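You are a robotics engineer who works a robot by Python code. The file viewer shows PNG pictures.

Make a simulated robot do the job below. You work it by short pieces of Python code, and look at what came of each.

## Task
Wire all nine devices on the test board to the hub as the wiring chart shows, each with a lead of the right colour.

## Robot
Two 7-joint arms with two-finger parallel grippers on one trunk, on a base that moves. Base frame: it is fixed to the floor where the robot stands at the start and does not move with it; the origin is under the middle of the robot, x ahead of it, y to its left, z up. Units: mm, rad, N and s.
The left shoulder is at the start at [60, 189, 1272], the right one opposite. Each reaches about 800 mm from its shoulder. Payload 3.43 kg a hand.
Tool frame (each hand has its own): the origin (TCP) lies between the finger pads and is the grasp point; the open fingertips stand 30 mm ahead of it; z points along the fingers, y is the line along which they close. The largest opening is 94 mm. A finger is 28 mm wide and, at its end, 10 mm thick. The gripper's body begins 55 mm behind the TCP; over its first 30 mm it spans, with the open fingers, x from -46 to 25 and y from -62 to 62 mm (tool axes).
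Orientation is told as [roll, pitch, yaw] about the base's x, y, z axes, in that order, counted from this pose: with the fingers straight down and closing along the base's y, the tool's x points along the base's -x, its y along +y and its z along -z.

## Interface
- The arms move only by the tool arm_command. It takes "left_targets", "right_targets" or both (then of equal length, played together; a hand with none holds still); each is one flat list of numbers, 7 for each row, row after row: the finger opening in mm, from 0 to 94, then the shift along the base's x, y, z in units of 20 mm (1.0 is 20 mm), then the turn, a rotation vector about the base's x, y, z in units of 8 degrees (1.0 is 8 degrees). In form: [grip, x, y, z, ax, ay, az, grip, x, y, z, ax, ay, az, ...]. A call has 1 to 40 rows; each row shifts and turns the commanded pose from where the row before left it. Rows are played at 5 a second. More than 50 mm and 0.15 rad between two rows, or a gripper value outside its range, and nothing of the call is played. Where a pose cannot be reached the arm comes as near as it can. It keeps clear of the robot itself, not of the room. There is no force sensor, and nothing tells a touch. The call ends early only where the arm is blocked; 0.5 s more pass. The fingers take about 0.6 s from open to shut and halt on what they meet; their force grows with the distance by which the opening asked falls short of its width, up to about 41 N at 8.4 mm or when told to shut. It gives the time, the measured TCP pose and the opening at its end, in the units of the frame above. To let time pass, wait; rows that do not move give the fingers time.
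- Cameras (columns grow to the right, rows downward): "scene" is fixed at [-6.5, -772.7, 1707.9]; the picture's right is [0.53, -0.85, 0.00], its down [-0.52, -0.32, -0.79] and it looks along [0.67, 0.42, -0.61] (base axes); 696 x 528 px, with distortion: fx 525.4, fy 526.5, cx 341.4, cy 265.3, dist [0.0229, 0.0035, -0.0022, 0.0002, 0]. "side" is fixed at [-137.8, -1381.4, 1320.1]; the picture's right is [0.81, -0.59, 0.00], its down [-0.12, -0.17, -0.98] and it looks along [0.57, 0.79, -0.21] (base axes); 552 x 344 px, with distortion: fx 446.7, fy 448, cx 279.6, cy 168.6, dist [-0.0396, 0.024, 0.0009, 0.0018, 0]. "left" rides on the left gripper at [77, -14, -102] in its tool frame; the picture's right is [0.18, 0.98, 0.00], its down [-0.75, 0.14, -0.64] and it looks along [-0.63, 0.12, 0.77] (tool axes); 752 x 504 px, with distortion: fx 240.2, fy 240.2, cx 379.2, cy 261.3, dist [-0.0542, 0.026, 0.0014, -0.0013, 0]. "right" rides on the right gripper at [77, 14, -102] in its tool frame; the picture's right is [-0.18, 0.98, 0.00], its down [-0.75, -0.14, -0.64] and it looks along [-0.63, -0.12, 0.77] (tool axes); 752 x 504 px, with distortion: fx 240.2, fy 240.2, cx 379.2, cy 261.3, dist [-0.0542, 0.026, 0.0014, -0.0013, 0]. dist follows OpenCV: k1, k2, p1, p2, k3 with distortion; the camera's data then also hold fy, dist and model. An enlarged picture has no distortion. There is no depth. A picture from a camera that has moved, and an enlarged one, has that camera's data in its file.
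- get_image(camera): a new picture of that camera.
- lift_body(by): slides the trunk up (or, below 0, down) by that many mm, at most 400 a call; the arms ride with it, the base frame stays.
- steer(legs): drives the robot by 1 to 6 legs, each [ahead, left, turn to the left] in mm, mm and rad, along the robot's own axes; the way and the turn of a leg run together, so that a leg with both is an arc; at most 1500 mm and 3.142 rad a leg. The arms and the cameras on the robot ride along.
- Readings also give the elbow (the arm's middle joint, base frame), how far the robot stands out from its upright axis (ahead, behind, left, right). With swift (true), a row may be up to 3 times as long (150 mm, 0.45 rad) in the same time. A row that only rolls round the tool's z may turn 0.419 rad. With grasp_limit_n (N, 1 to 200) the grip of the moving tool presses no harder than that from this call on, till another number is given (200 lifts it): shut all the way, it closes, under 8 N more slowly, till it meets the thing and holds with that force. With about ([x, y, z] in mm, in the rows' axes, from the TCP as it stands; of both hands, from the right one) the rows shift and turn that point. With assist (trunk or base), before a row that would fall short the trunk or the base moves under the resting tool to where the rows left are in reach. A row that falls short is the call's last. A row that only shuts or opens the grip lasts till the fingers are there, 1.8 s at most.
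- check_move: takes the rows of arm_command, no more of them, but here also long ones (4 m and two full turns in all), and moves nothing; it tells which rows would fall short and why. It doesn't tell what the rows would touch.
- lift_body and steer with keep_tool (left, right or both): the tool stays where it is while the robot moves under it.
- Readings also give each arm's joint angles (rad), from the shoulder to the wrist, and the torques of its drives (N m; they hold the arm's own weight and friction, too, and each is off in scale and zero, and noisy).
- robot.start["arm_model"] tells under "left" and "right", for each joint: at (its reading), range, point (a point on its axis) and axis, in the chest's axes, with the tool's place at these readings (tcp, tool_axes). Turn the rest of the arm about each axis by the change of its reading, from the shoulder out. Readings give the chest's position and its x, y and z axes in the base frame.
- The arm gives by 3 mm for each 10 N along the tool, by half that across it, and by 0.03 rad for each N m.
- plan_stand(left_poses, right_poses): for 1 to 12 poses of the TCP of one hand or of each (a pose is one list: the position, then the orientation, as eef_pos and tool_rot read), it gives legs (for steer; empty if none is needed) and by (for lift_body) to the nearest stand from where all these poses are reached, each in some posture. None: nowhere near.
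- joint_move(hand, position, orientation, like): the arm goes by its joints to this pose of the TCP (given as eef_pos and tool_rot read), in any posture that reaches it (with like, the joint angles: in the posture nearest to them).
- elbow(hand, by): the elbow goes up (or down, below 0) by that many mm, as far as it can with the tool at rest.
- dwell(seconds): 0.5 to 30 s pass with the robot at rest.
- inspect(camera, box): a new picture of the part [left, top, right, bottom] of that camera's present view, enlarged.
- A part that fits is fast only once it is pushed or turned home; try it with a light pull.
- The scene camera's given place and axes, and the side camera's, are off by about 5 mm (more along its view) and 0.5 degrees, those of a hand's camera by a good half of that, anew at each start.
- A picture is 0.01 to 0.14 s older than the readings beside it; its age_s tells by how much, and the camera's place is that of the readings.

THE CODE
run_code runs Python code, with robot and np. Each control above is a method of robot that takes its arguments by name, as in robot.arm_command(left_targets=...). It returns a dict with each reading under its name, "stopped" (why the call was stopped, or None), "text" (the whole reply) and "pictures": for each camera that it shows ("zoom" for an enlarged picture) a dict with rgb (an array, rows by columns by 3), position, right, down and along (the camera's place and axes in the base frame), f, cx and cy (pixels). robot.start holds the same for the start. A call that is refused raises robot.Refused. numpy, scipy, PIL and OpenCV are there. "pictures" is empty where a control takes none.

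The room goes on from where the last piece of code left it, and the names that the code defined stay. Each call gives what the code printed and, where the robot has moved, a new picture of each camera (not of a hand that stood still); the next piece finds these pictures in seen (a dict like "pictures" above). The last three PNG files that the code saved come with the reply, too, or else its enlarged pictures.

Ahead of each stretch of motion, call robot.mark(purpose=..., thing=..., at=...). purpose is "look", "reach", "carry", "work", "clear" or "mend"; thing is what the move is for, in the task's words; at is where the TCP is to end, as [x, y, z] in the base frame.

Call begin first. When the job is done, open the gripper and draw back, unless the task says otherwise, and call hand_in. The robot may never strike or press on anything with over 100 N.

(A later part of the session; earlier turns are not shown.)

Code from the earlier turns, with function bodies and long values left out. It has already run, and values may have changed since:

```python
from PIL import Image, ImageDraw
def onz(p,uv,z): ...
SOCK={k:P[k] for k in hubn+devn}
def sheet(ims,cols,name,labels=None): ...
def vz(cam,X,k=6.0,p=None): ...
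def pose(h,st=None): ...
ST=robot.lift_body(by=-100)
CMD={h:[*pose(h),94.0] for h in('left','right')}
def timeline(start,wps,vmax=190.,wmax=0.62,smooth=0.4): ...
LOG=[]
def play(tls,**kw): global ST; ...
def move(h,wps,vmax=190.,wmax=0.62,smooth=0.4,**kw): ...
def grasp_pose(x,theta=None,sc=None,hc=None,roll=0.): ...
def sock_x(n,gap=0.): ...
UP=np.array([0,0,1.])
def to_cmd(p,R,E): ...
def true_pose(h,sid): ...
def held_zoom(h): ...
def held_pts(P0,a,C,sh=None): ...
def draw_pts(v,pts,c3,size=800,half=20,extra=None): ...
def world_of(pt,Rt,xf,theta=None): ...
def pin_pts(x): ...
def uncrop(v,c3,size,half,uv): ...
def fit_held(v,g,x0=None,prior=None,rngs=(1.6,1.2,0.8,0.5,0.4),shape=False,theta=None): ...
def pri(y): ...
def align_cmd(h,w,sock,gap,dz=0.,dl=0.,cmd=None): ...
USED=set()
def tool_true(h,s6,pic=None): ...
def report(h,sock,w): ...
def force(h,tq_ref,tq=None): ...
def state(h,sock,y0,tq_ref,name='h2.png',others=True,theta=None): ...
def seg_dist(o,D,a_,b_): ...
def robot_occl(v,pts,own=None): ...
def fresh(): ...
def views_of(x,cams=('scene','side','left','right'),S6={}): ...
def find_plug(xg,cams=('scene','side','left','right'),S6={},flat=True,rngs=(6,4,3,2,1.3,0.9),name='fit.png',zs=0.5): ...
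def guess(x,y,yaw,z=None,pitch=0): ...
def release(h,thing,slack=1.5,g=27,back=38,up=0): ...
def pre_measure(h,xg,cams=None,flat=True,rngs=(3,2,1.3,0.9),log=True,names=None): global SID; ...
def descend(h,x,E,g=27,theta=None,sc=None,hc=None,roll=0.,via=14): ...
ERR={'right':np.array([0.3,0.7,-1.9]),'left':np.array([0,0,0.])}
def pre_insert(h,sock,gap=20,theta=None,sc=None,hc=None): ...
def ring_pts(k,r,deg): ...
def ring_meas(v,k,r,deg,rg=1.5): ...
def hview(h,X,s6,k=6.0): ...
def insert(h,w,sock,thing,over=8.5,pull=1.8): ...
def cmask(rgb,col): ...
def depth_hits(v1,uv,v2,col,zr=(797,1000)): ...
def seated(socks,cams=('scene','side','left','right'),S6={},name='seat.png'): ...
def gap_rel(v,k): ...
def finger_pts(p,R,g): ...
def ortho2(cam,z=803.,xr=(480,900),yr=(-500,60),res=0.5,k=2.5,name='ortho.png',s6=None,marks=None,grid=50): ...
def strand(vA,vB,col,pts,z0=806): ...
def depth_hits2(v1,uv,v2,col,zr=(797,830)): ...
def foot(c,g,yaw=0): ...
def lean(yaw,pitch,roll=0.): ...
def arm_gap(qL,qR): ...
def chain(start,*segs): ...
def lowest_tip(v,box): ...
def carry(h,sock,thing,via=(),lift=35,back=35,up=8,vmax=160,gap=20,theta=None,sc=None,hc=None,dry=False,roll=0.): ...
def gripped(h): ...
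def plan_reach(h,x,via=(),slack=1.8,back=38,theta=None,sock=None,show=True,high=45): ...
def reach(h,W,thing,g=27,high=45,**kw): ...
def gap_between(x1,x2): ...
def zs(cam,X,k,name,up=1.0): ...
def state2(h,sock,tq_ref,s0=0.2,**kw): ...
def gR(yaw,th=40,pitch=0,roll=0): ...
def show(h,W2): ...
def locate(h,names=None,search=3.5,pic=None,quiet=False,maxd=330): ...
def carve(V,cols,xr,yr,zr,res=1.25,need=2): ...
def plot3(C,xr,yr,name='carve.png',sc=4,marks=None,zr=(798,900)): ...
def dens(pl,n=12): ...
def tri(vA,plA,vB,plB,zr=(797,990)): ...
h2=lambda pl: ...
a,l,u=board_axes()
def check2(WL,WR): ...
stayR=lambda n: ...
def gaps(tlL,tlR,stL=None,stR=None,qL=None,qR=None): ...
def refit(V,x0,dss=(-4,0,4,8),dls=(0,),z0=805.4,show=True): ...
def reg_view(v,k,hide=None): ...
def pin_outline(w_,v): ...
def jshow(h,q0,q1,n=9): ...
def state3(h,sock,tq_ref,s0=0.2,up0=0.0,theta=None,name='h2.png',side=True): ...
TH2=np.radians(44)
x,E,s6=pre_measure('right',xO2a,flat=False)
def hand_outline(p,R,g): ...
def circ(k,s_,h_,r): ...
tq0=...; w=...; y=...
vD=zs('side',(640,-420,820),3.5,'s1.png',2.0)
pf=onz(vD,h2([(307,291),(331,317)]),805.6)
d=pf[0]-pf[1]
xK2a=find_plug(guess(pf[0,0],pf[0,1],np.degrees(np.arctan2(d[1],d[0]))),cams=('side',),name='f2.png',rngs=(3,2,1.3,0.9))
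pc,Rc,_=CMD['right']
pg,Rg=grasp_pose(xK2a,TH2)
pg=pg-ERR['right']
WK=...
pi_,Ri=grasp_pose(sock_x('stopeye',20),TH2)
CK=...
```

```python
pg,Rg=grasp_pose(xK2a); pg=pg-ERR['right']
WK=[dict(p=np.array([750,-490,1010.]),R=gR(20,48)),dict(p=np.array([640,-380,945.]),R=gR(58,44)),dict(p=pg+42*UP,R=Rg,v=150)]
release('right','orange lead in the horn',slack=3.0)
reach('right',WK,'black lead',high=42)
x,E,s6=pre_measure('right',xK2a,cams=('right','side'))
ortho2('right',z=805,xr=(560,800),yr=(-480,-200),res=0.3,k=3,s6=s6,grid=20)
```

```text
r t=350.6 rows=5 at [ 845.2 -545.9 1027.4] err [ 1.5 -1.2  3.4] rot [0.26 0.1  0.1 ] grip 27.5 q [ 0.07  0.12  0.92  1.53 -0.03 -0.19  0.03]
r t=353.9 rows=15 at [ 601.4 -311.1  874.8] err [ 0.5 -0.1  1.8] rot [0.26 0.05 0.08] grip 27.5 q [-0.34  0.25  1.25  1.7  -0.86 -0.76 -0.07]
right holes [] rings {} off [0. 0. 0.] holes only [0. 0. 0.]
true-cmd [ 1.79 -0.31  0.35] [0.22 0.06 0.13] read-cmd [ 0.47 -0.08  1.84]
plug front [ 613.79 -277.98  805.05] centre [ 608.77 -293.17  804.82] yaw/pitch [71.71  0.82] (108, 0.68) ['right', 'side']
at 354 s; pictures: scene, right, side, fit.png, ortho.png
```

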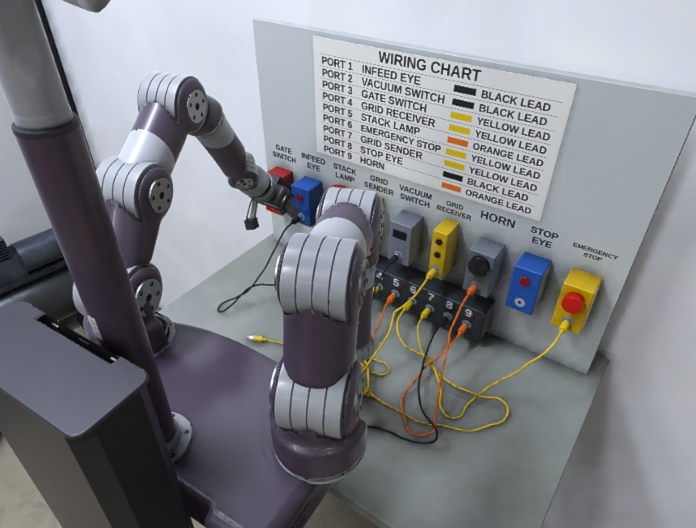

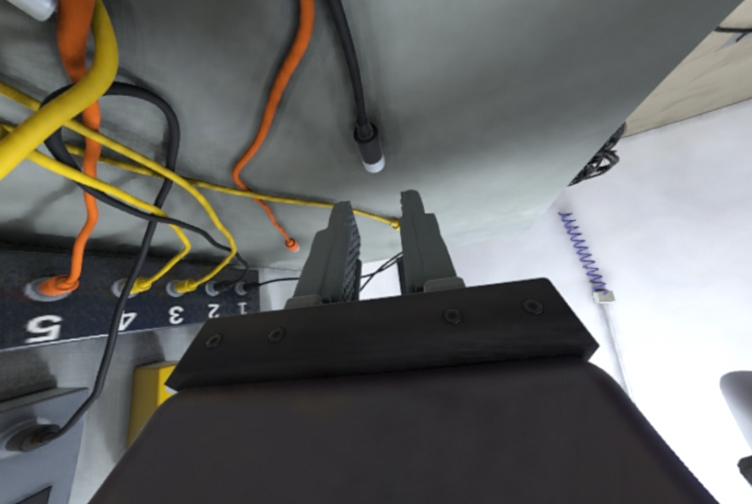

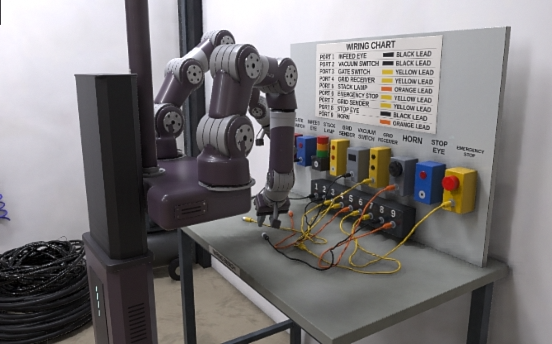

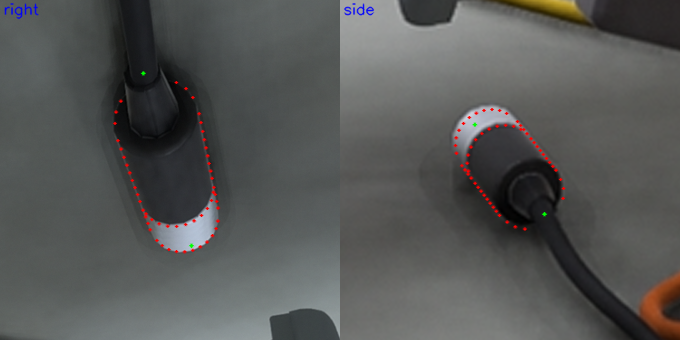

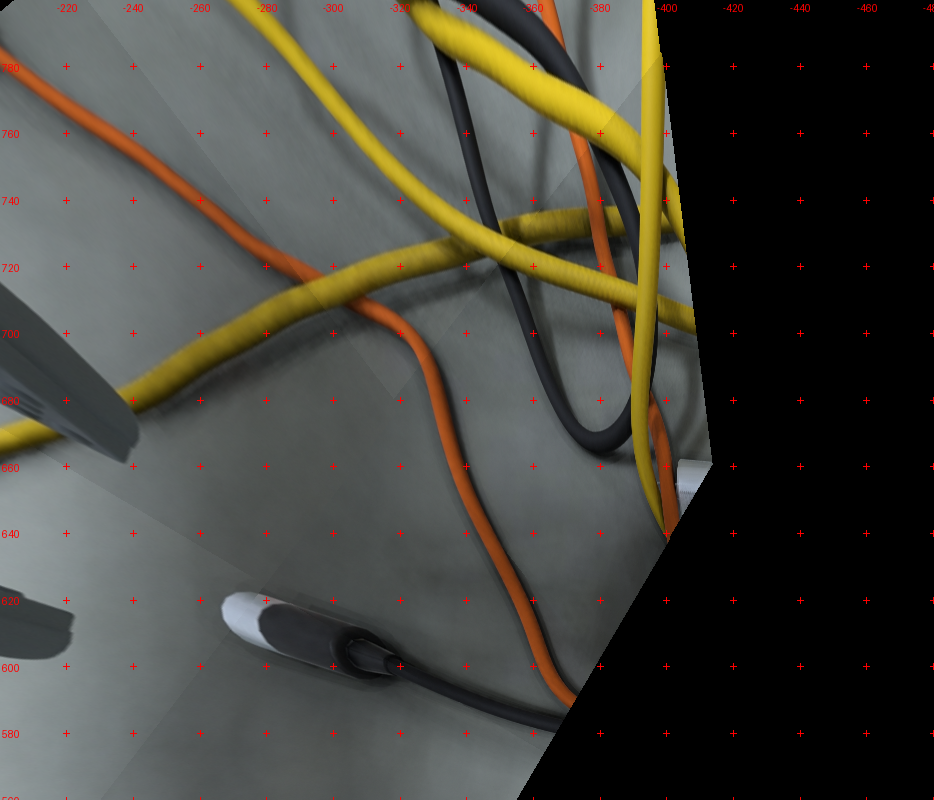

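```python
xg=x.copy(); xg[4]=0; xg[2]=805.0
descend('right',xg,E)
if gripped('right'):
    p0,R_,_=CMD['right']
    carry('right','stopeye','black lead to the stop eye',lift=30,back=30,up=6,via=[dict(p=np.array([585,-400,945.]),R=gR(64,36)),dict(p=np.array([630,-610,1015.]),R=gR(32,40)),dict(p=np.array([745,-660,1025.]),R=gR(4,44))])
    tq0=np.array(ST['right_joint torques'])
    w,y=state3('right','stopeye',tq0,s0=0.2,up0=0.0)
    zs('side',(700,-540,860),3,'s1.png',1.8)
```

```text
r t=355.7 rows=6 at [ 602.7 -309.3  832.3] err [1.4 0.7 1.9] rot [-0.1   0.4   0.05] grip 13.7 q [-0.36  0.41  1.29  1.54 -0.81 -0.76 -0.11]
every row is in reach
r t=360.8 rows=23 at [ 847.3 -643.  1000.6] err [1.1 0.1 2.7] rot [0.27 0.05 0.36] grip 13.6 q [ 0.33  0.43  0.55  1.64 -0.86 -0.24  0.63]
  cand 59.3 [ 0.05 -0.29  0.96] [-0.1  2.2] [(13, 13), (11, 11), (16, 16), (15, 11), (11, 10)]
  cand 56.3 [ 0.17 -0.26  0.98] [-0.   2.4] [(13, 13), (11, 11), (16, 16), (15, 11), (11, 7)]
  cand 56.3 [ 0.17 -0.26  0.98] [-0.   2.4] [(13, 13), (11, 11), (16, 16), (15, 11), (11, 7)]
  cand 56.3 [ 0.17 -0.26  0.98] [-0.   2.4] [(13, 13), (11, 11), (16, 16), (15, 11), (11, 7)]
right holes [] rings {'p7': (30, 0.14), 'p8': (31, 0.12), 'p9': (32, 0.13), 'receiver': (31, 0.08), 'horn': (31, 0.05), 'estop': (31, 0.22)} off [-1.29  0.05  0.26] holes only [0. 0. 0.]
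true-cmd a,l,u [ 1.13 -0.08  0.71] [ 0.23 -0.06  0.2 ] F [0. 0. 0.] [-0.5, -8.86, -9.85, -3.77, 0.0, -0.58, -0.01]
in hand [ 0.12 -0.21  1.04] [0.02 2.54] [(12, 12), (11, 11), (16, 16), (15, 13), (11, 7)]
collar gap 20.21  pin lat -0.43 up 2.14  yaw 0.2 pitch 2.6
at 361 s; pictures: scene, right, side, h1.png, h2.png, s1.png
```

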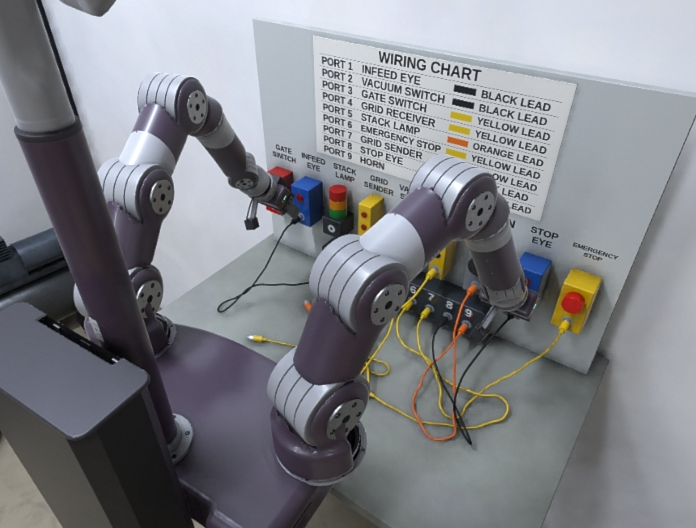

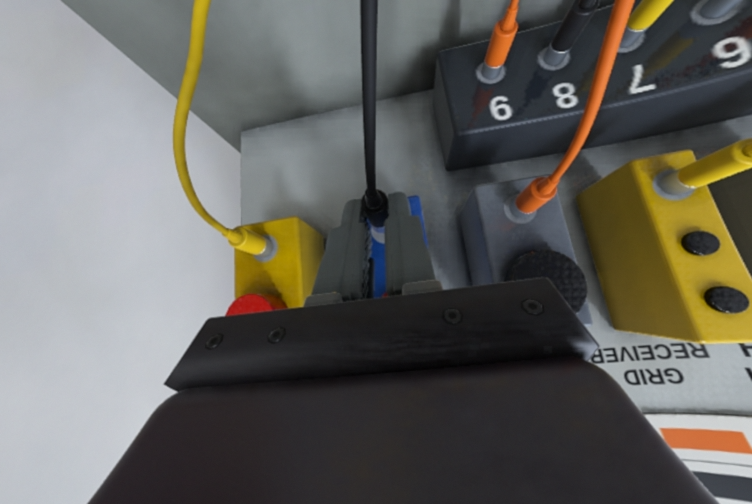

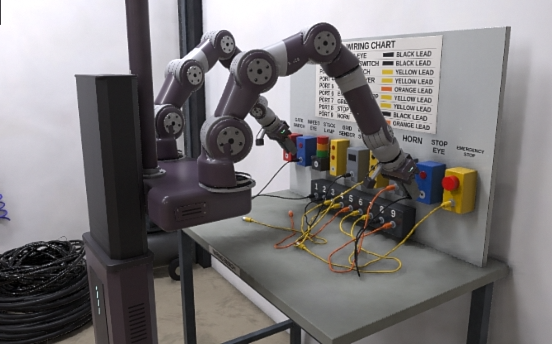

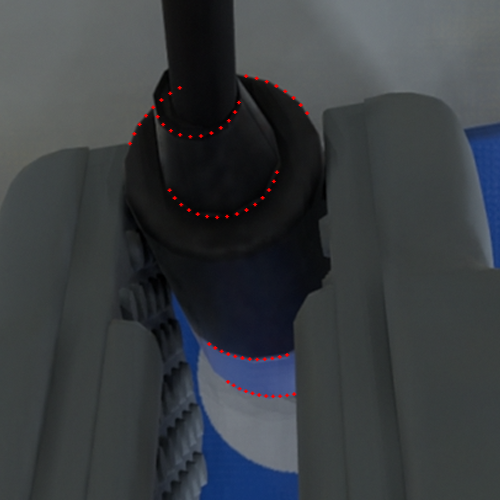

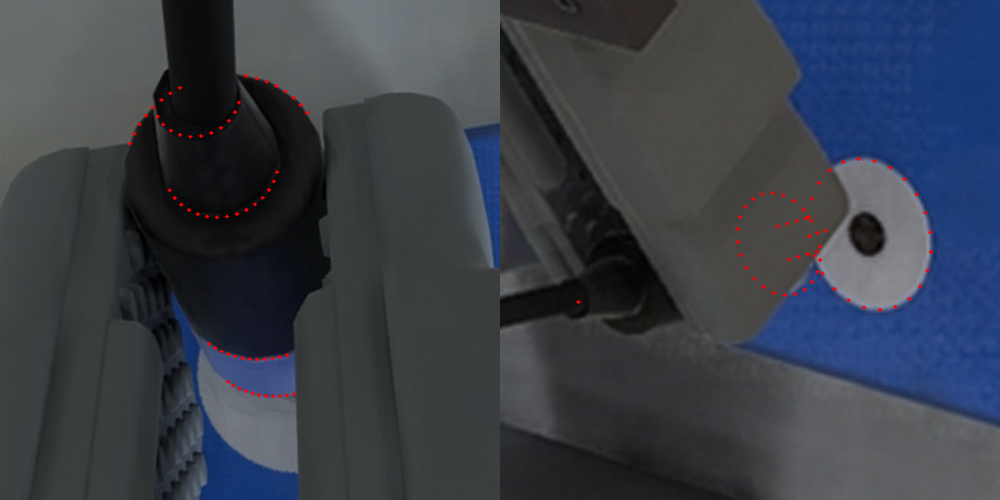

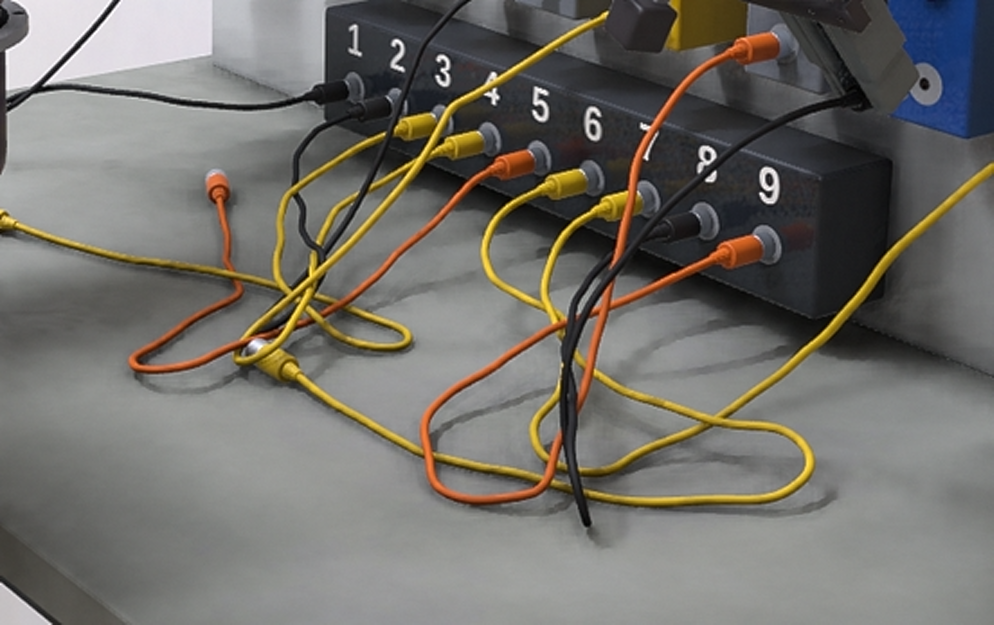

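```python
w=w.copy(); w[:3]-=0.3*a+0.2*UP; w[4]=np.radians(2.0)
insert('right',w,'stopeye','black lead into the stop eye',over=9.5,pull=2.2)
w2,y3=state('right','stopeye',y,tq0,others=False)
USED.add('stopeye')
sR,O=locate('right',quiet=True)
for k in('estop','horn'):
    vv=hview('right',SOCK[k]-10*a,sR,4.0); vv['cam']='right'; print(k,'right',gap_rel(vv,k))
    vv=vz('side',SOCK[k],6); vv['cam']='side'; print(k,'side',gap_rel(vv,k))
vv=vz('scene',SOCK['estop'],6); vv['cam']='scene'; print('estop scene',gap_rel(vv,'estop'))
v=vz('side',SOCK['estop']+[0,0,25.]); 
sheet([draw_pts(v,np.r_[circ('estop',0,55,21),circ('estop',-25,55,21),hand_outline(*grasp_pose(sock_x('estop',0)),22)],SOCK['estop']+[-20,0,30.],800,75)],1,'f2.png')
```

```text
r t=363.1 rows=11 at [ 870.  -643.4  998.5] err [4.6 0.3 0.9] rot [0.14 0.   0.06] grip 13.6 q [ 0.31  0.58  0.33  1.67 -1.04 -0.18  0.84]
right holes [] rings {'p8': (32, 0.14), 'p9': (31, 0.11), 'receiver': (31, 0.05), 'horn': (31, 0.03), 'estop': (31, 0.24)} off [-0.18  0.04 -0.04] holes only [0. 0. 0.]
true-cmd a,l,u [4.07 0.05 0.2 ] [ 0.17 -0.01 -0.08] F [-4.4 -1.4  4.2] [0.73, -10.76, -9.82, -3.57, 0.07, -0.21, -0.02]
in hand [ 0.21 -0.17  1.1 ] [0.15 2.77] [(12, 12), (11, 11), (16, 16), (15, 12), (11, 6)]
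collar gap -1.09  pin lat -0.03 up -0.15  yaw -0.2 pitch 0.8
estop right (0.57, [-0.06, 0.11], 42, (54, 0.8), [-1.2, 1.5])
estop side (1.02, [-0.44, 0.34], 43, (54, 0.89), [0.1, 1.7])
horn right (0.09, [0.01, 0.02], 41, (54, 0.85), [-0.3, 0.4])
horn side (0.08, [-0.46, 0.17], 42, (54, 0.98), [-0.4, -0.1])
estop scene (1.54, [-0.12, 0.57], 43, (54, 0.91), [-0.3, -0.6])
at 363 s; pictures: scene, right, side, h2.png, f2.png
```

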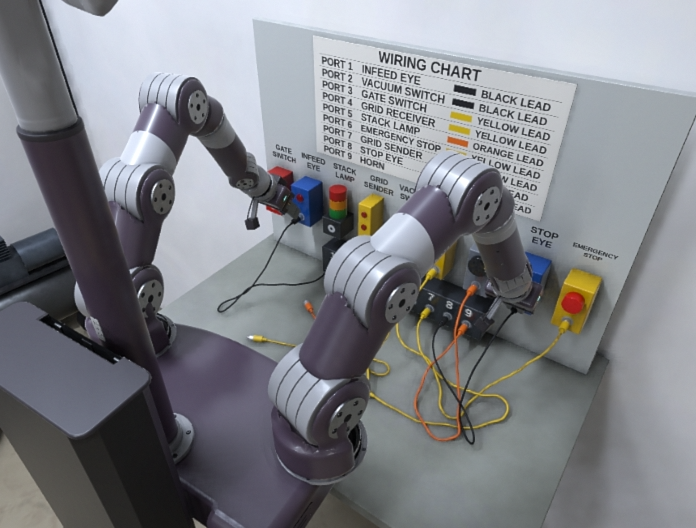

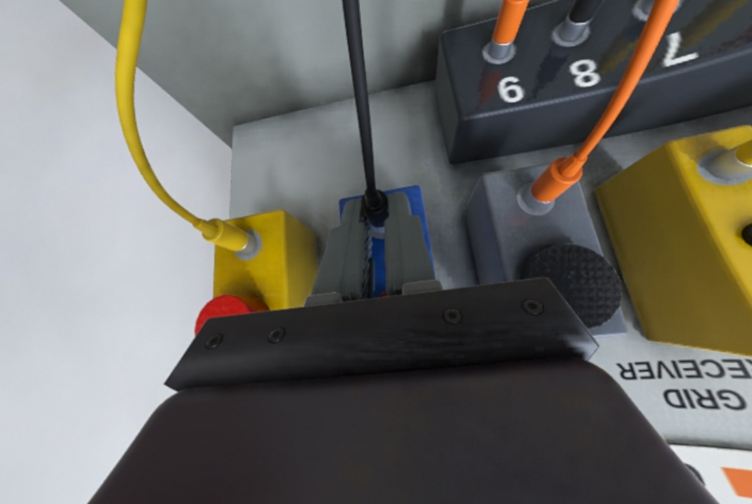

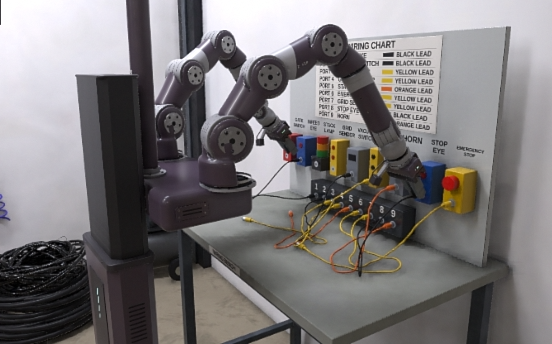

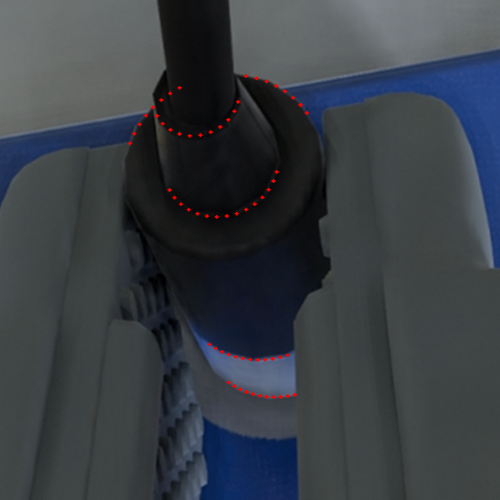

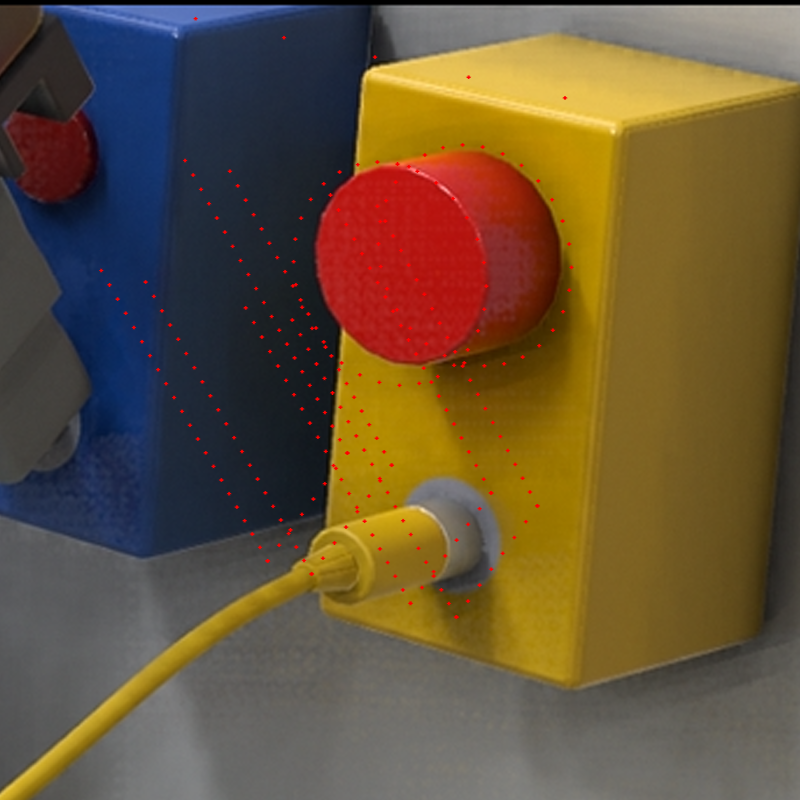

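```python
TH3=np.radians(50); xe=sock_x('estop',1.0)
pg,Rg=grasp_pose(xe,TH3,-24.5,-7.0); pg=pg-ERR['right']; pre=pg-36*Rg[:,2]
pc,Rc,_=CMD['right']
We=[dict(p=pc+2.8*a-38*Rc[:,2],R=Rc),dict(p=np.array([826,-695,1024.]),R=gR(-3.5,46)),dict(p=pre,R=Rg,v=120)]
show('right',We+[dict(p=pg,R=Rg),dict(p=pg+11*a,R=Rg)])
release('right','black lead in the stop eye',slack=2.8)
robot.mark(purpose='reach',thing='yellow lead in the emergency stop, to press it home',at=[float(v) for v in pg])
We[1]['g']=22; move('right',We[1:]); fresh()
s6,O=locate('right'); pt,Rt=tool_true('right',s6); E=(pt-CMD['right'][0],Rt@CMD['right'][1].T); print(E[0])
vv=hview('right',SOCK['estop']-10*a,s6,6.0); vv['cam']='right'; print(gap_rel(vv,'estop'))
vv=vz('side',SOCK['stopeye'],6); vv['cam']='side'; print('stopeye side',gap_rel(vv,'stopeye'))
```

```text
every row is in reach
    [ 0.32  0.5   0.29  1.79 -1.09 -0.18  0.88  0.    0.  ] phi 148
    [ 0.49  0.4   0.53  1.7  -0.9  -0.39  0.56  0.    0.  ] phi 151
    [ 0.6   0.48  0.52  1.64 -0.98 -0.49  0.55  0.    0.  ] phi 151
    [ 0.57  0.6   0.5   1.52 -0.95 -0.47  0.56  0.    0.  ] phi 150
    [ 0.55  0.63  0.48  1.49 -0.97 -0.45  0.59  0.03  0.  ] phi 149
arm gap [310, 316, 328, 334, 335]
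[ 845. -642. 1027.] cam [ 723. -620. 1060.] wrist [ 722. -634. 1185.]
[ 826. -695. 1024.] cam [ 700. -673. 1039.] wrist [ 682. -686. 1163.]
[ 827. -740. 1018.] cam [ 701. -718. 1025.] wrist [ 674. -731. 1147.]
[ 855. -742.  995.] cam [ 728. -720. 1002.] wrist [ 702. -733. 1124.]
[ 866. -743.  995.] cam [ 739. -721. 1002.] wrist [ 713. -733. 1124.]
r t=364.6 rows=5 at [ 845.6 -642.9 1030.4] err [ 0.7 -0.5  2.9] rot [0.14 0.   0.06] grip 27.6 q [ 0.32  0.5   0.25  1.82 -1.13 -0.18  0.92]
r t=366.8 rows=6 at [ 827.9 -740.2 1021.2] err [0.6 0.1 2.9] rot [0.01 0.1  0.25] grip 22.7 q [ 0.6   0.48  0.48  1.68 -1.   -0.5   0.56]
right holes [] rings {'horn': (31, 0.05), 'stopeye': (31, 0.06), 'estop': (24, 0.17)} off [-0.78 -0.8  -0.11] holes only [0. 0. 0.]
[0.41 0.12 2.07]
(1.66, [0.14, 0.1], 38, (54, 0.85), [-0.8, 1.2])
stopeye side (0.23, [-0.39, 0.15], 43, (54, 0.91), [-0.4, 0.1])
at 367 s; pictures: scene, right, side, 1409_zoom.png, 1410_zoom.png, 1411_zoom.png
```

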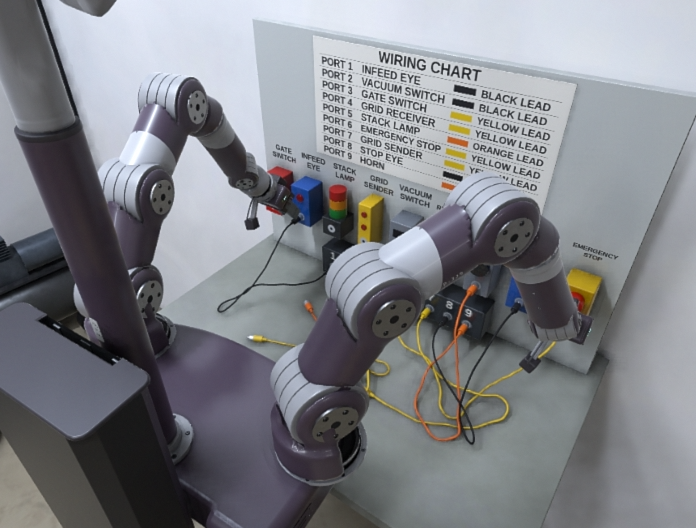

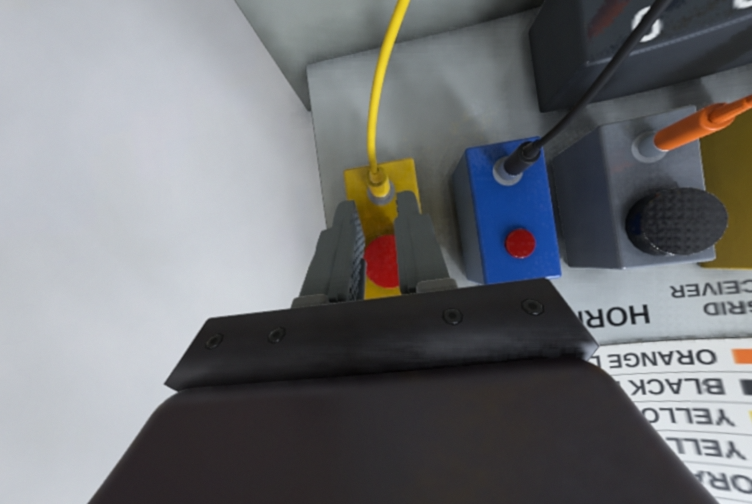

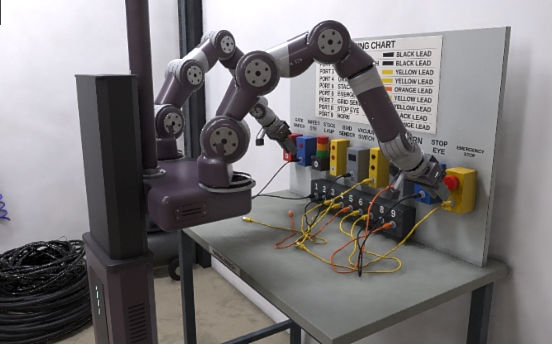

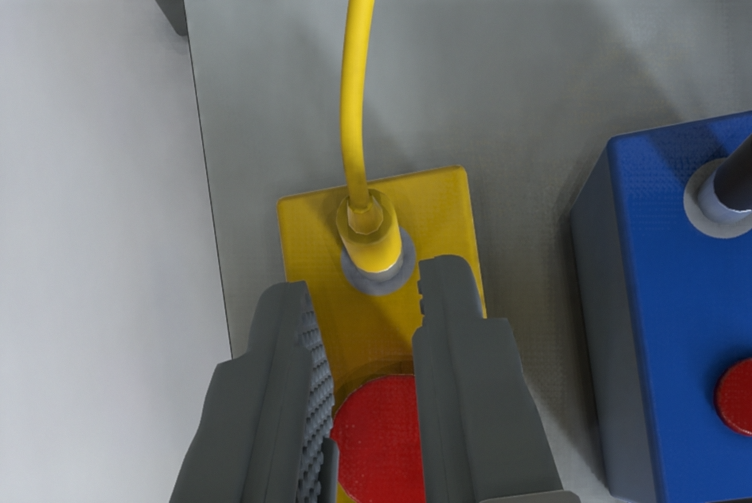

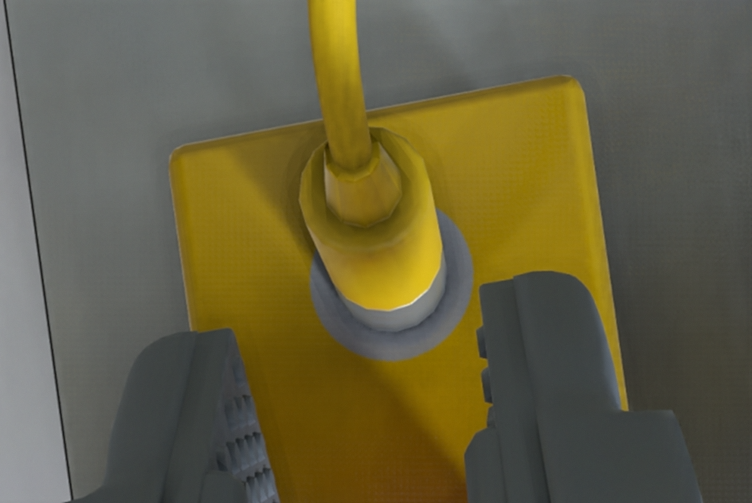

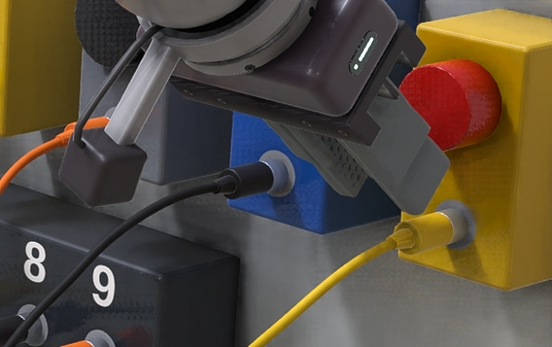

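```python
pg,Rg=to_cmd(*grasp_pose(sock_x('estop',1.2),TH3,-24.5,-7.0),(np.array([0.6,0.1,1.5]),E[1]))
play({'right':timeline(CMD['right'],[dict(p=pg-8*Rg[:,2],R=Rg,v=70),dict(p=pg,v=40)],smooth=0.2)+[(pg,Rg,0.)]}); fresh()
tq0=np.array(ST['right_joint torques'])
s6,O=locate('right'); pt0,Rt0=tool_true('right',s6); print(pt0-CMD['right'][0],pt0-grasp_pose(sock_x('estop',1.2),TH3,-24.5,-7.0)[0])
v=vz('side',SOCK['estop']+[-20,0,25.]); 
sheet([draw_pts(v,SOCK['estop'][None],SOCK['estop']+[-20,0,25.],700,60),draw_pts(hview('right',SOCK['estop']+[-15,0,20.],s6,3.0),SOCK['estop'][None],SOCK['estop']+[-15,0,20.],700,50)],2,'f2.png')
```

```text
r t=368.7 rows=6 at [ 855.2 -741.4  996.3] err [-0.3  0.4  2.7] rot [0.16 0.33 0.05] grip 13.0 q [ 0.56  0.6   0.47  1.56 -0.95 -0.47  0.55]
right holes [] rings {'horn': (31, 0.05), 'stopeye': (30, 0.09)} off [-0.1  -1.34  1.03] holes only [0. 0. 0.]
[0.4  0.7  0.44] [-0.2   0.6  -1.06]
at 369 s; pictures: scene, right, side, f2.png
```

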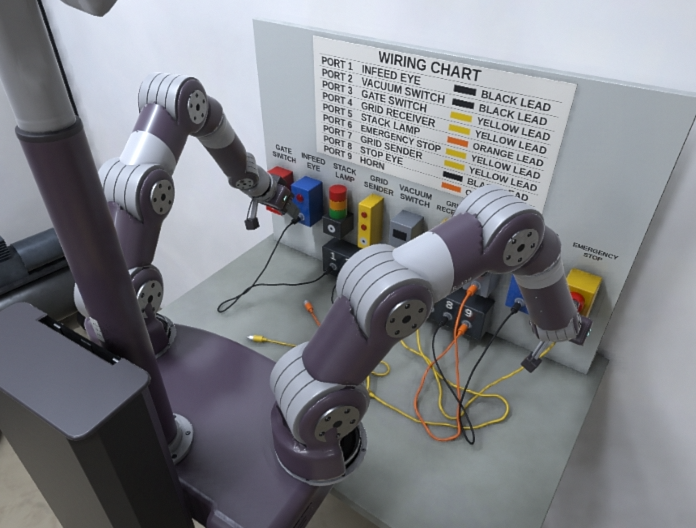

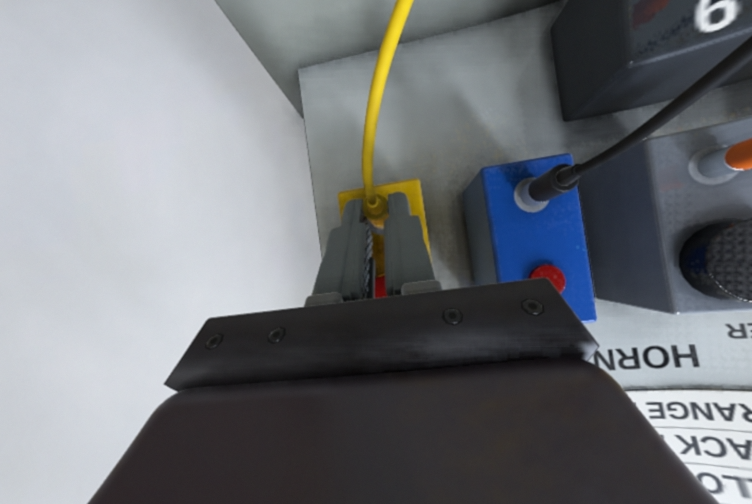

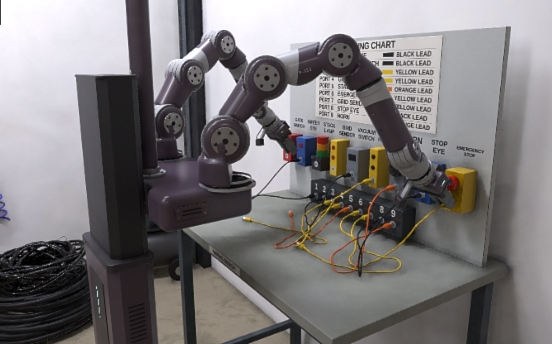

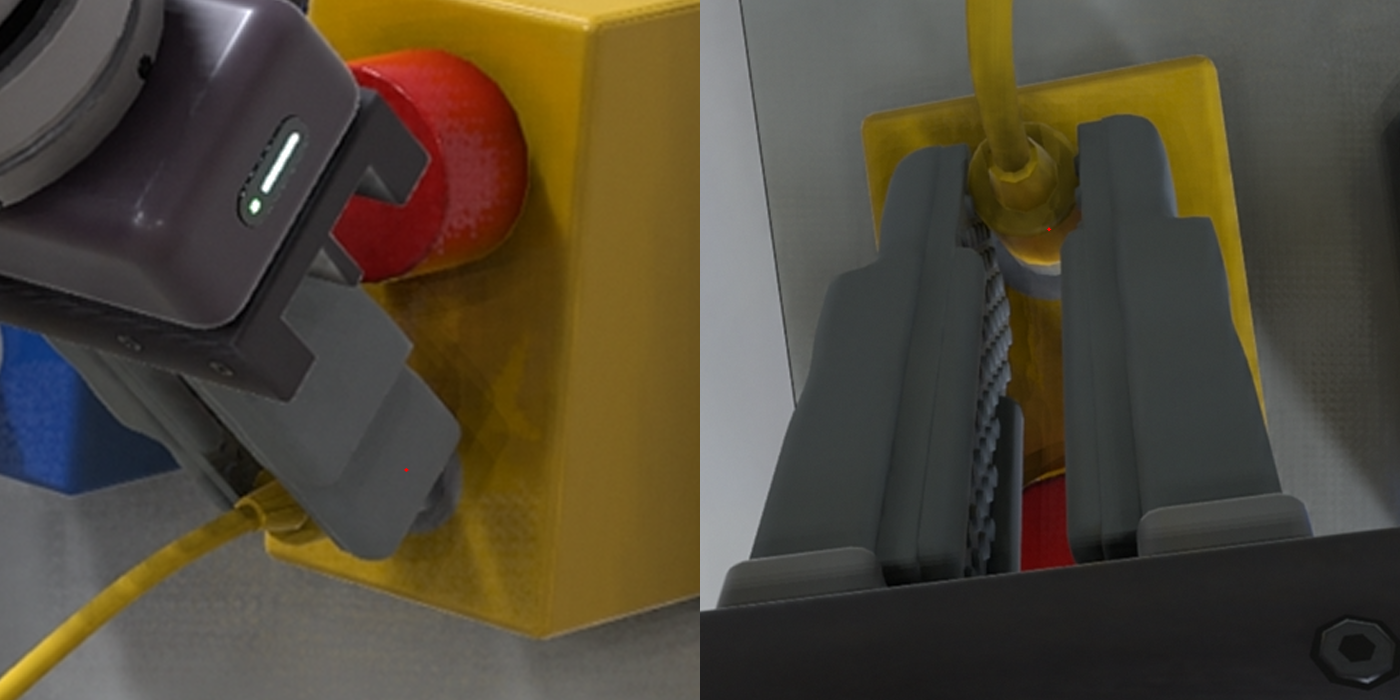

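```python
p0,R_,_=CMD['right']
robot.mark(purpose='work',thing='yellow lead into the emergency stop',at=[float(v) for v in p0+1.2*a])
play({'right':timeline(CMD['right'],[dict(p=p0+11.2*a,v=22),dict(t=0.35),dict(p=p0-1.2*a,v=35)],smooth=0.2)}); fresh()
s6,O=locate('right'); pt1,Rt1=tool_true('right',s6); print('moved along a',(pt1-pt0)@a,'true-cmd',(pt1-CMD['right'][0])@a,force('right',tq0))
vD=zs('side',(660,-400,820),5,'s1.png',2.0)
vS=zs('scene',(700,-420,820),5,'s3.png',1.5)
```

```text
r t=370.5 rows=8 at [ 855.3 -741.7  996.6] err [ 1. -0.  3.] rot [0.21 0.5  0.2 ] grip 13.0 q [ 0.56  0.6   0.46  1.56 -0.96 -0.47  0.56]
right holes [] rings {'horn': (31, 0.06), 'stopeye': (30, 0.06)} off [ 0.04  0.22 -0.33] holes only [0. 0. 0.]
moved along a 0.2743419007454926 true-cmd 1.8296404996986217 [-0.4 -1.3  0.5]
at 371 s; pictures: scene, side, s1.png, s3.png
```

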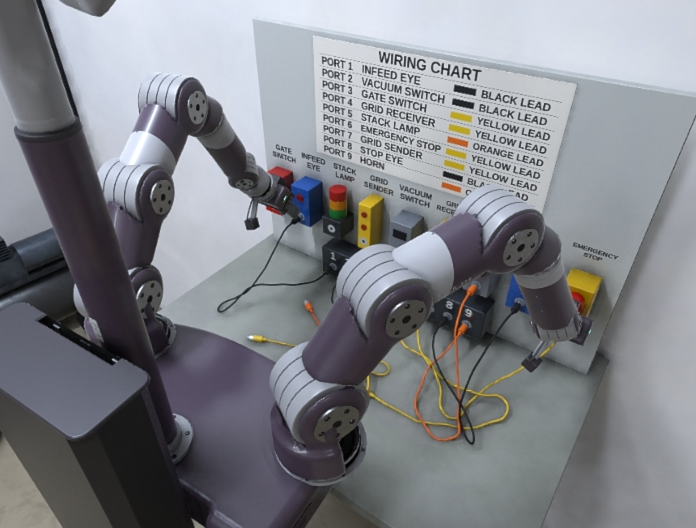

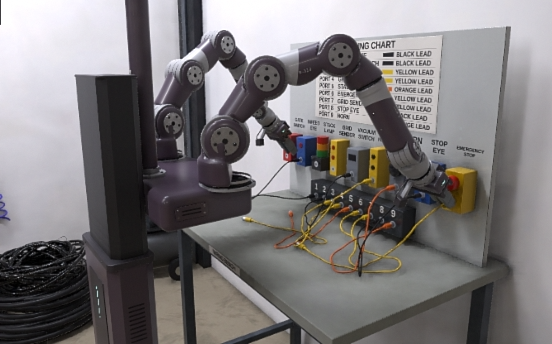

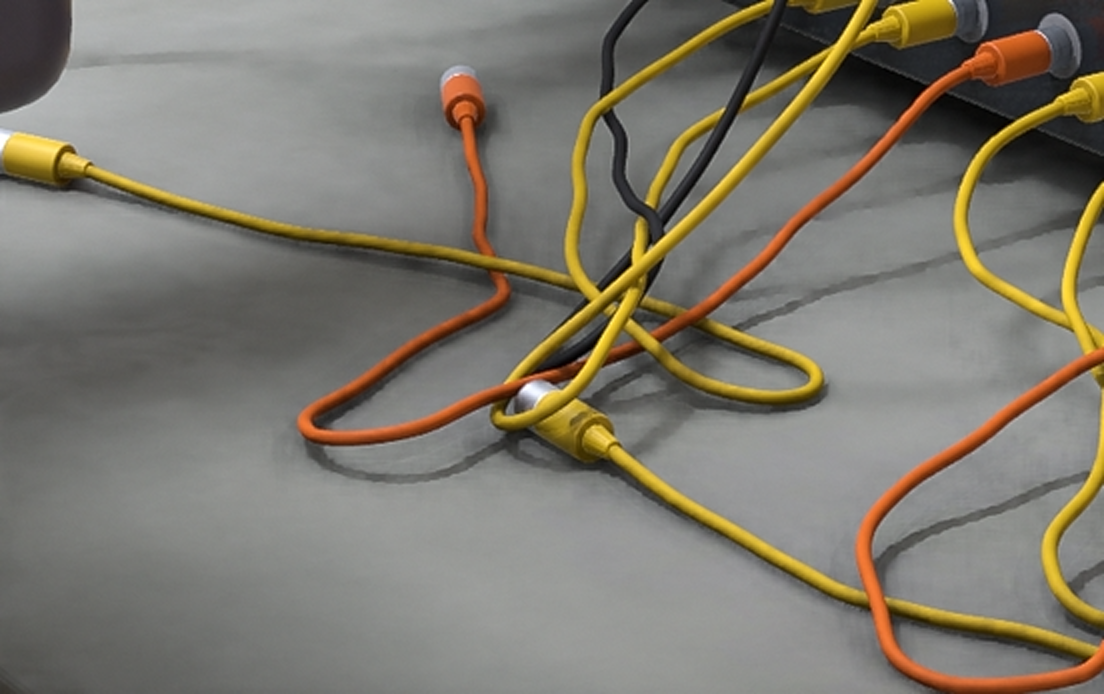

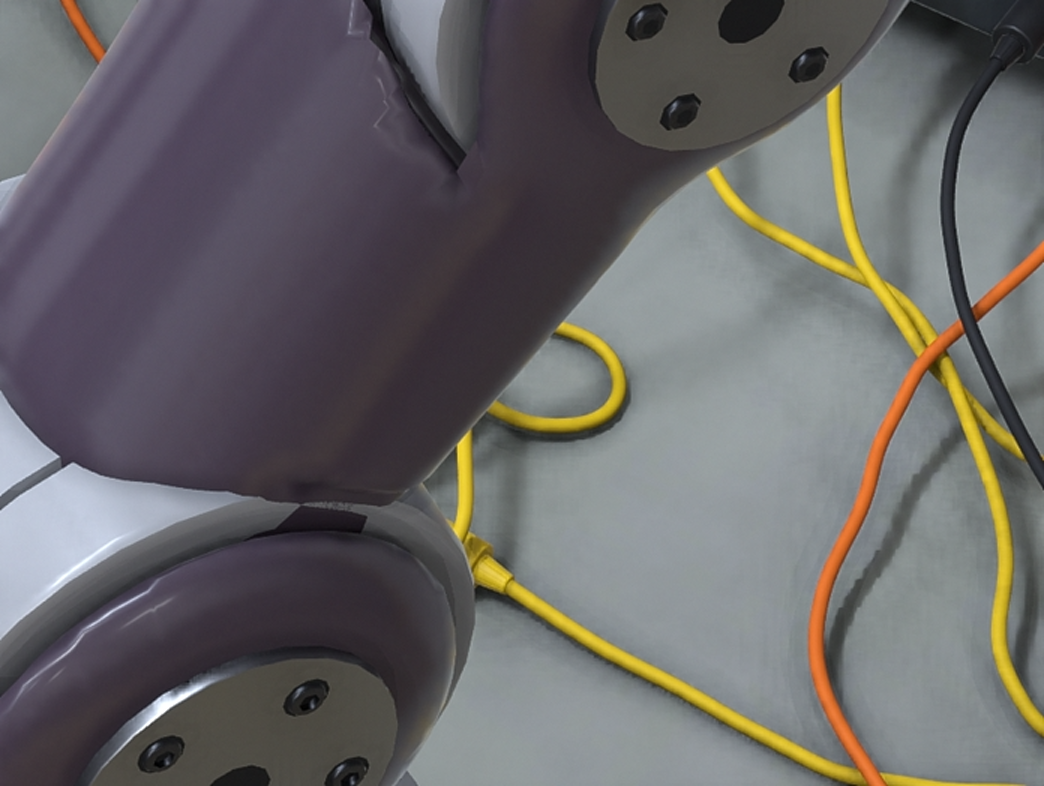

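```python
w_,y_=state3('right','estop',tq0,s0=-1.0,up0=1.5,theta=TH3,side=False,name='h3.png')
v=reg_view(dict(vz('side',SOCK['estop']),cam='side'),'estop') if False else vz('side',SOCK['estop'])
ims=[draw_pts(v,SOCK['estop'][None]+[0,0,40.],SOCK['estop']-8*a,600,24),np.array(Image.open('h1.png').convert('RGB').resize((600,600)))]
sheet(ims,2,'f2.png')
for L_ in LOG:
    c=L_[0]['right'][0]
    if abs(c[1]+742)<12 and c[2]>990 and c[0]>820: print(round(L_[1]['time_s'],1),np.round(c,1),np.round(np.array(L_[1]['right_eef_pos'])-c,1),L_[1]['right_grip_width'],np.round(L_[1]['right_joint torques'],1))
```

```text
cand 57.7 [0.06 0.   1.88] [-0.2  1.2] [(11, 11), (10, 10), (16, 14), (15, 13), (11, 11)]
  cand 57.6 [0.22 0.01 1.86] [-0.2  1.2] [(11, 11), (10, 10), (16, 14), (15, 13), (11, 11)]
  cand 57.6 [0.22 0.   1.86] [-0.2  1.2] [(11, 11), (10, 10), (16, 14), (15, 13), (11, 11)]
  cand 57.6 [0.22 0.01 1.86] [-0.2  1.2] [(11, 11), (10, 10), (16, 14), (15, 13), (11, 11)]
right holes [] rings {'horn': (31, 0.05), 'stopeye': (30, 0.07)} off [ 0.05  0.23 -0.34] holes only [0. 0. 0.]
true-cmd a,l,u [1.84 0.48 0.65] [0.21 0.31 0.13] F [-0.4 -1.3  0.5] [0.75, -10.82, -10.38, -4.72, 0.26, -0.76, -0.05]
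in hand [0.2  0.01 1.87] [-0.16  1.21] [(11, 11), (10, 10), (16, 14), (15, 12), (11, 11)]
collar gap 0.05  pin lat 0.31 up 0.18  yaw -0.2 pitch 1.0
28.2 [ 841.5 -741.5  999.8] [1.3 0.7 1. ] 13.2 [ -0.5 -10.1 -10.   -4.5   0.1  -0.3  -0. ]
30.5 [ 858.7 -742.   999. ] [ 1.8  0.3 -0.6] 13.2 [  0.5 -10.4  -9.1  -3.8   0.1  -0.2  -0. ]
32.2 [ 831.  -740.2 1033.5] [ 0.6 -0.3 -1.3] 27.0 [-0.3 -9.6 -9.7 -4.4  0.1 -0.3 -0. ]
35.6 [ 831.  -740.2 1033.5] [ 0.6 -0.7 -1.7] 27.0 [-0.3 -9.9 -9.4 -4.3  0.1 -0.3 -0. ]
37.6 [ 831.  -740.2 1033.5] [ 0.5 -0.7 -1.6] 27.0 [ -0.2 -10.   -9.4  -4.4   0.1  -0.3  -0. ]
40.5 [ 831.  -740.2 1033.5] [ 0.6 -0.7 -1.6] 27.0 [-0.1 -9.7 -9.5 -4.4  0.1 -0.3 -0. ]
46.5 [ 831.  -740.2 1033.5] [ 0.6 -0.8 -1.6] 27.0 [-0.3 -9.7 -9.6 -4.5  0.1 -0.3  0. ]
49.5 [ 831.  -740.2 1033.5] [ 0.6 -0.6 -1.7] 27.0 [ -0.3 -10.   -9.3  -4.4   0.2  -0.2  -0. ]
366.8 [ 827.3 -740.3 1018.3] [0.6 0.1 2.9] 22.7 [-0.3 -9.7 -9.4 -4.   0.1 -0.8 -0. ]
368.7 [ 855.5 -741.8  993.6] [-0.3  0.4  2.7] 13.0 [  0.1 -10.3 -10.4  -4.5   0.1  -0.9  -0. ]
370.5 [ 854.3 -741.7  993.6] [ 1. -0.  3.] 13.0 [  0.8 -10.8 -10.4  -4.7   0.3  -0.8  -0. ]
at 371 s; pictures: h1.png, h3.png, f2.png
```

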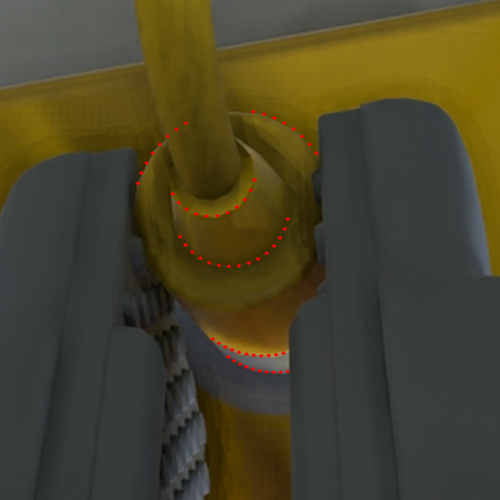

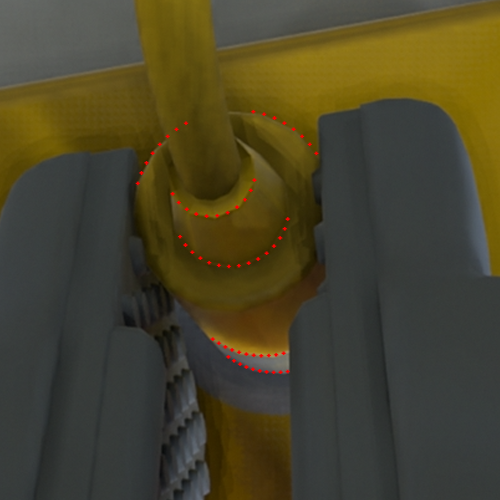

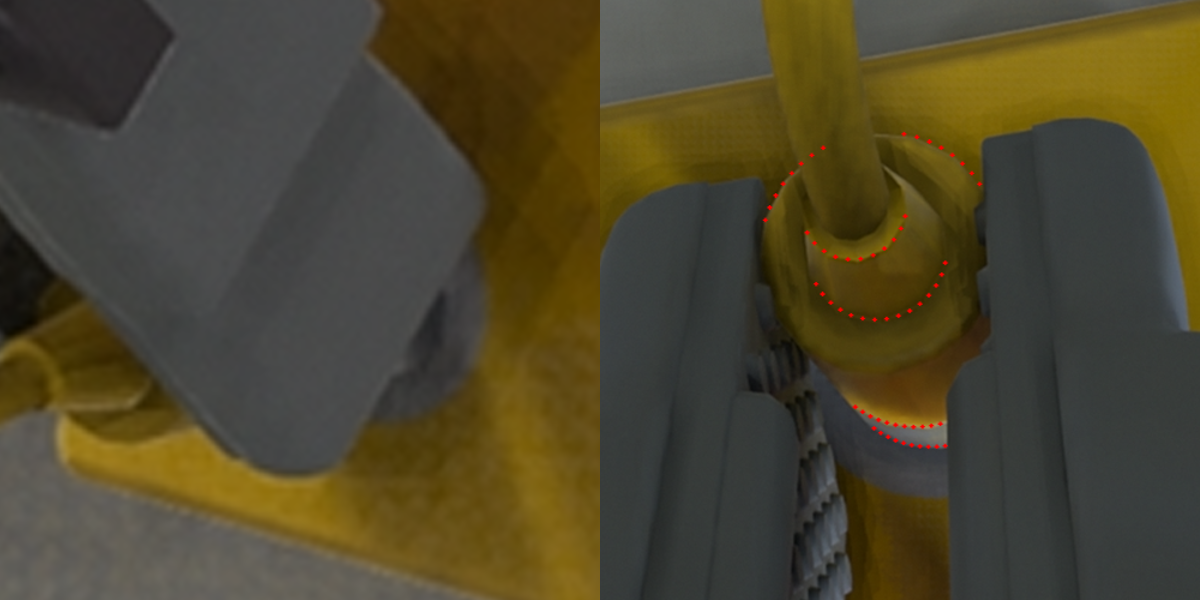

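```python
def hand_a(h,ref):
    fresh(); s6,O=locate(h,quiet=True); pt,Rt=tool_true(h,s6)
    P0_=pt+Rt@np.array([7,0,26.])   # a point of the pads on the plug
    return round(float((P0_-ref)@a),2),round(float((pose(h)[0]+pose(h)[1]@np.array([7,0,26.])-ref)@a),2),np.round(force(h,tq0),1)
ref=pt0+Rt0@np.array([7,0,26.])
print('now',hand_a('right',ref))
robot.mark(purpose='work',thing='yellow lead into the emergency stop',at=[float(v) for v in p0+1.2*a])
play({'right':timeline(CMD['right'],[dict(p=p0+13.5*a,v=22),dict(t=0.2)],smooth=0.2)})
print('pressed',hand_a('right',ref))
play({'right':timeline(CMD['right'],[dict(p=p0-3.0*a,v=30)],smooth=0.2)})
print('pulled',hand_a('right',ref))
```

```text
now (0.27, -0.65, array([-0.4, -1.3,  0.5]))
r t=371.8 rows=6 at [ 855.4 -742.1  996.2] err [-13.6   0.5   2.6] rot [ 0.24  1.53 -0.01] grip 13.0 q [ 0.55  0.63  0.43  1.54 -1.01 -0.43  0.62]
pressed (0.8, -0.93, array([26.5,  2.5, -1. ]))
r t=372.9 rows=4 at [ 855.9 -741.1  996.3] err [3.4 0.5 2.7] rot [0.18 0.1  0.26] grip 13.0 q [ 0.56  0.59  0.47  1.56 -0.94 -0.48  0.55]
pulled (0.37, 0.07, array([-2.1,  0.2, -0.5]))
at 373 s; pictures: scene, side, 1442_zoom.png, 1446_zoom.png, 1447_zoom.png
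```

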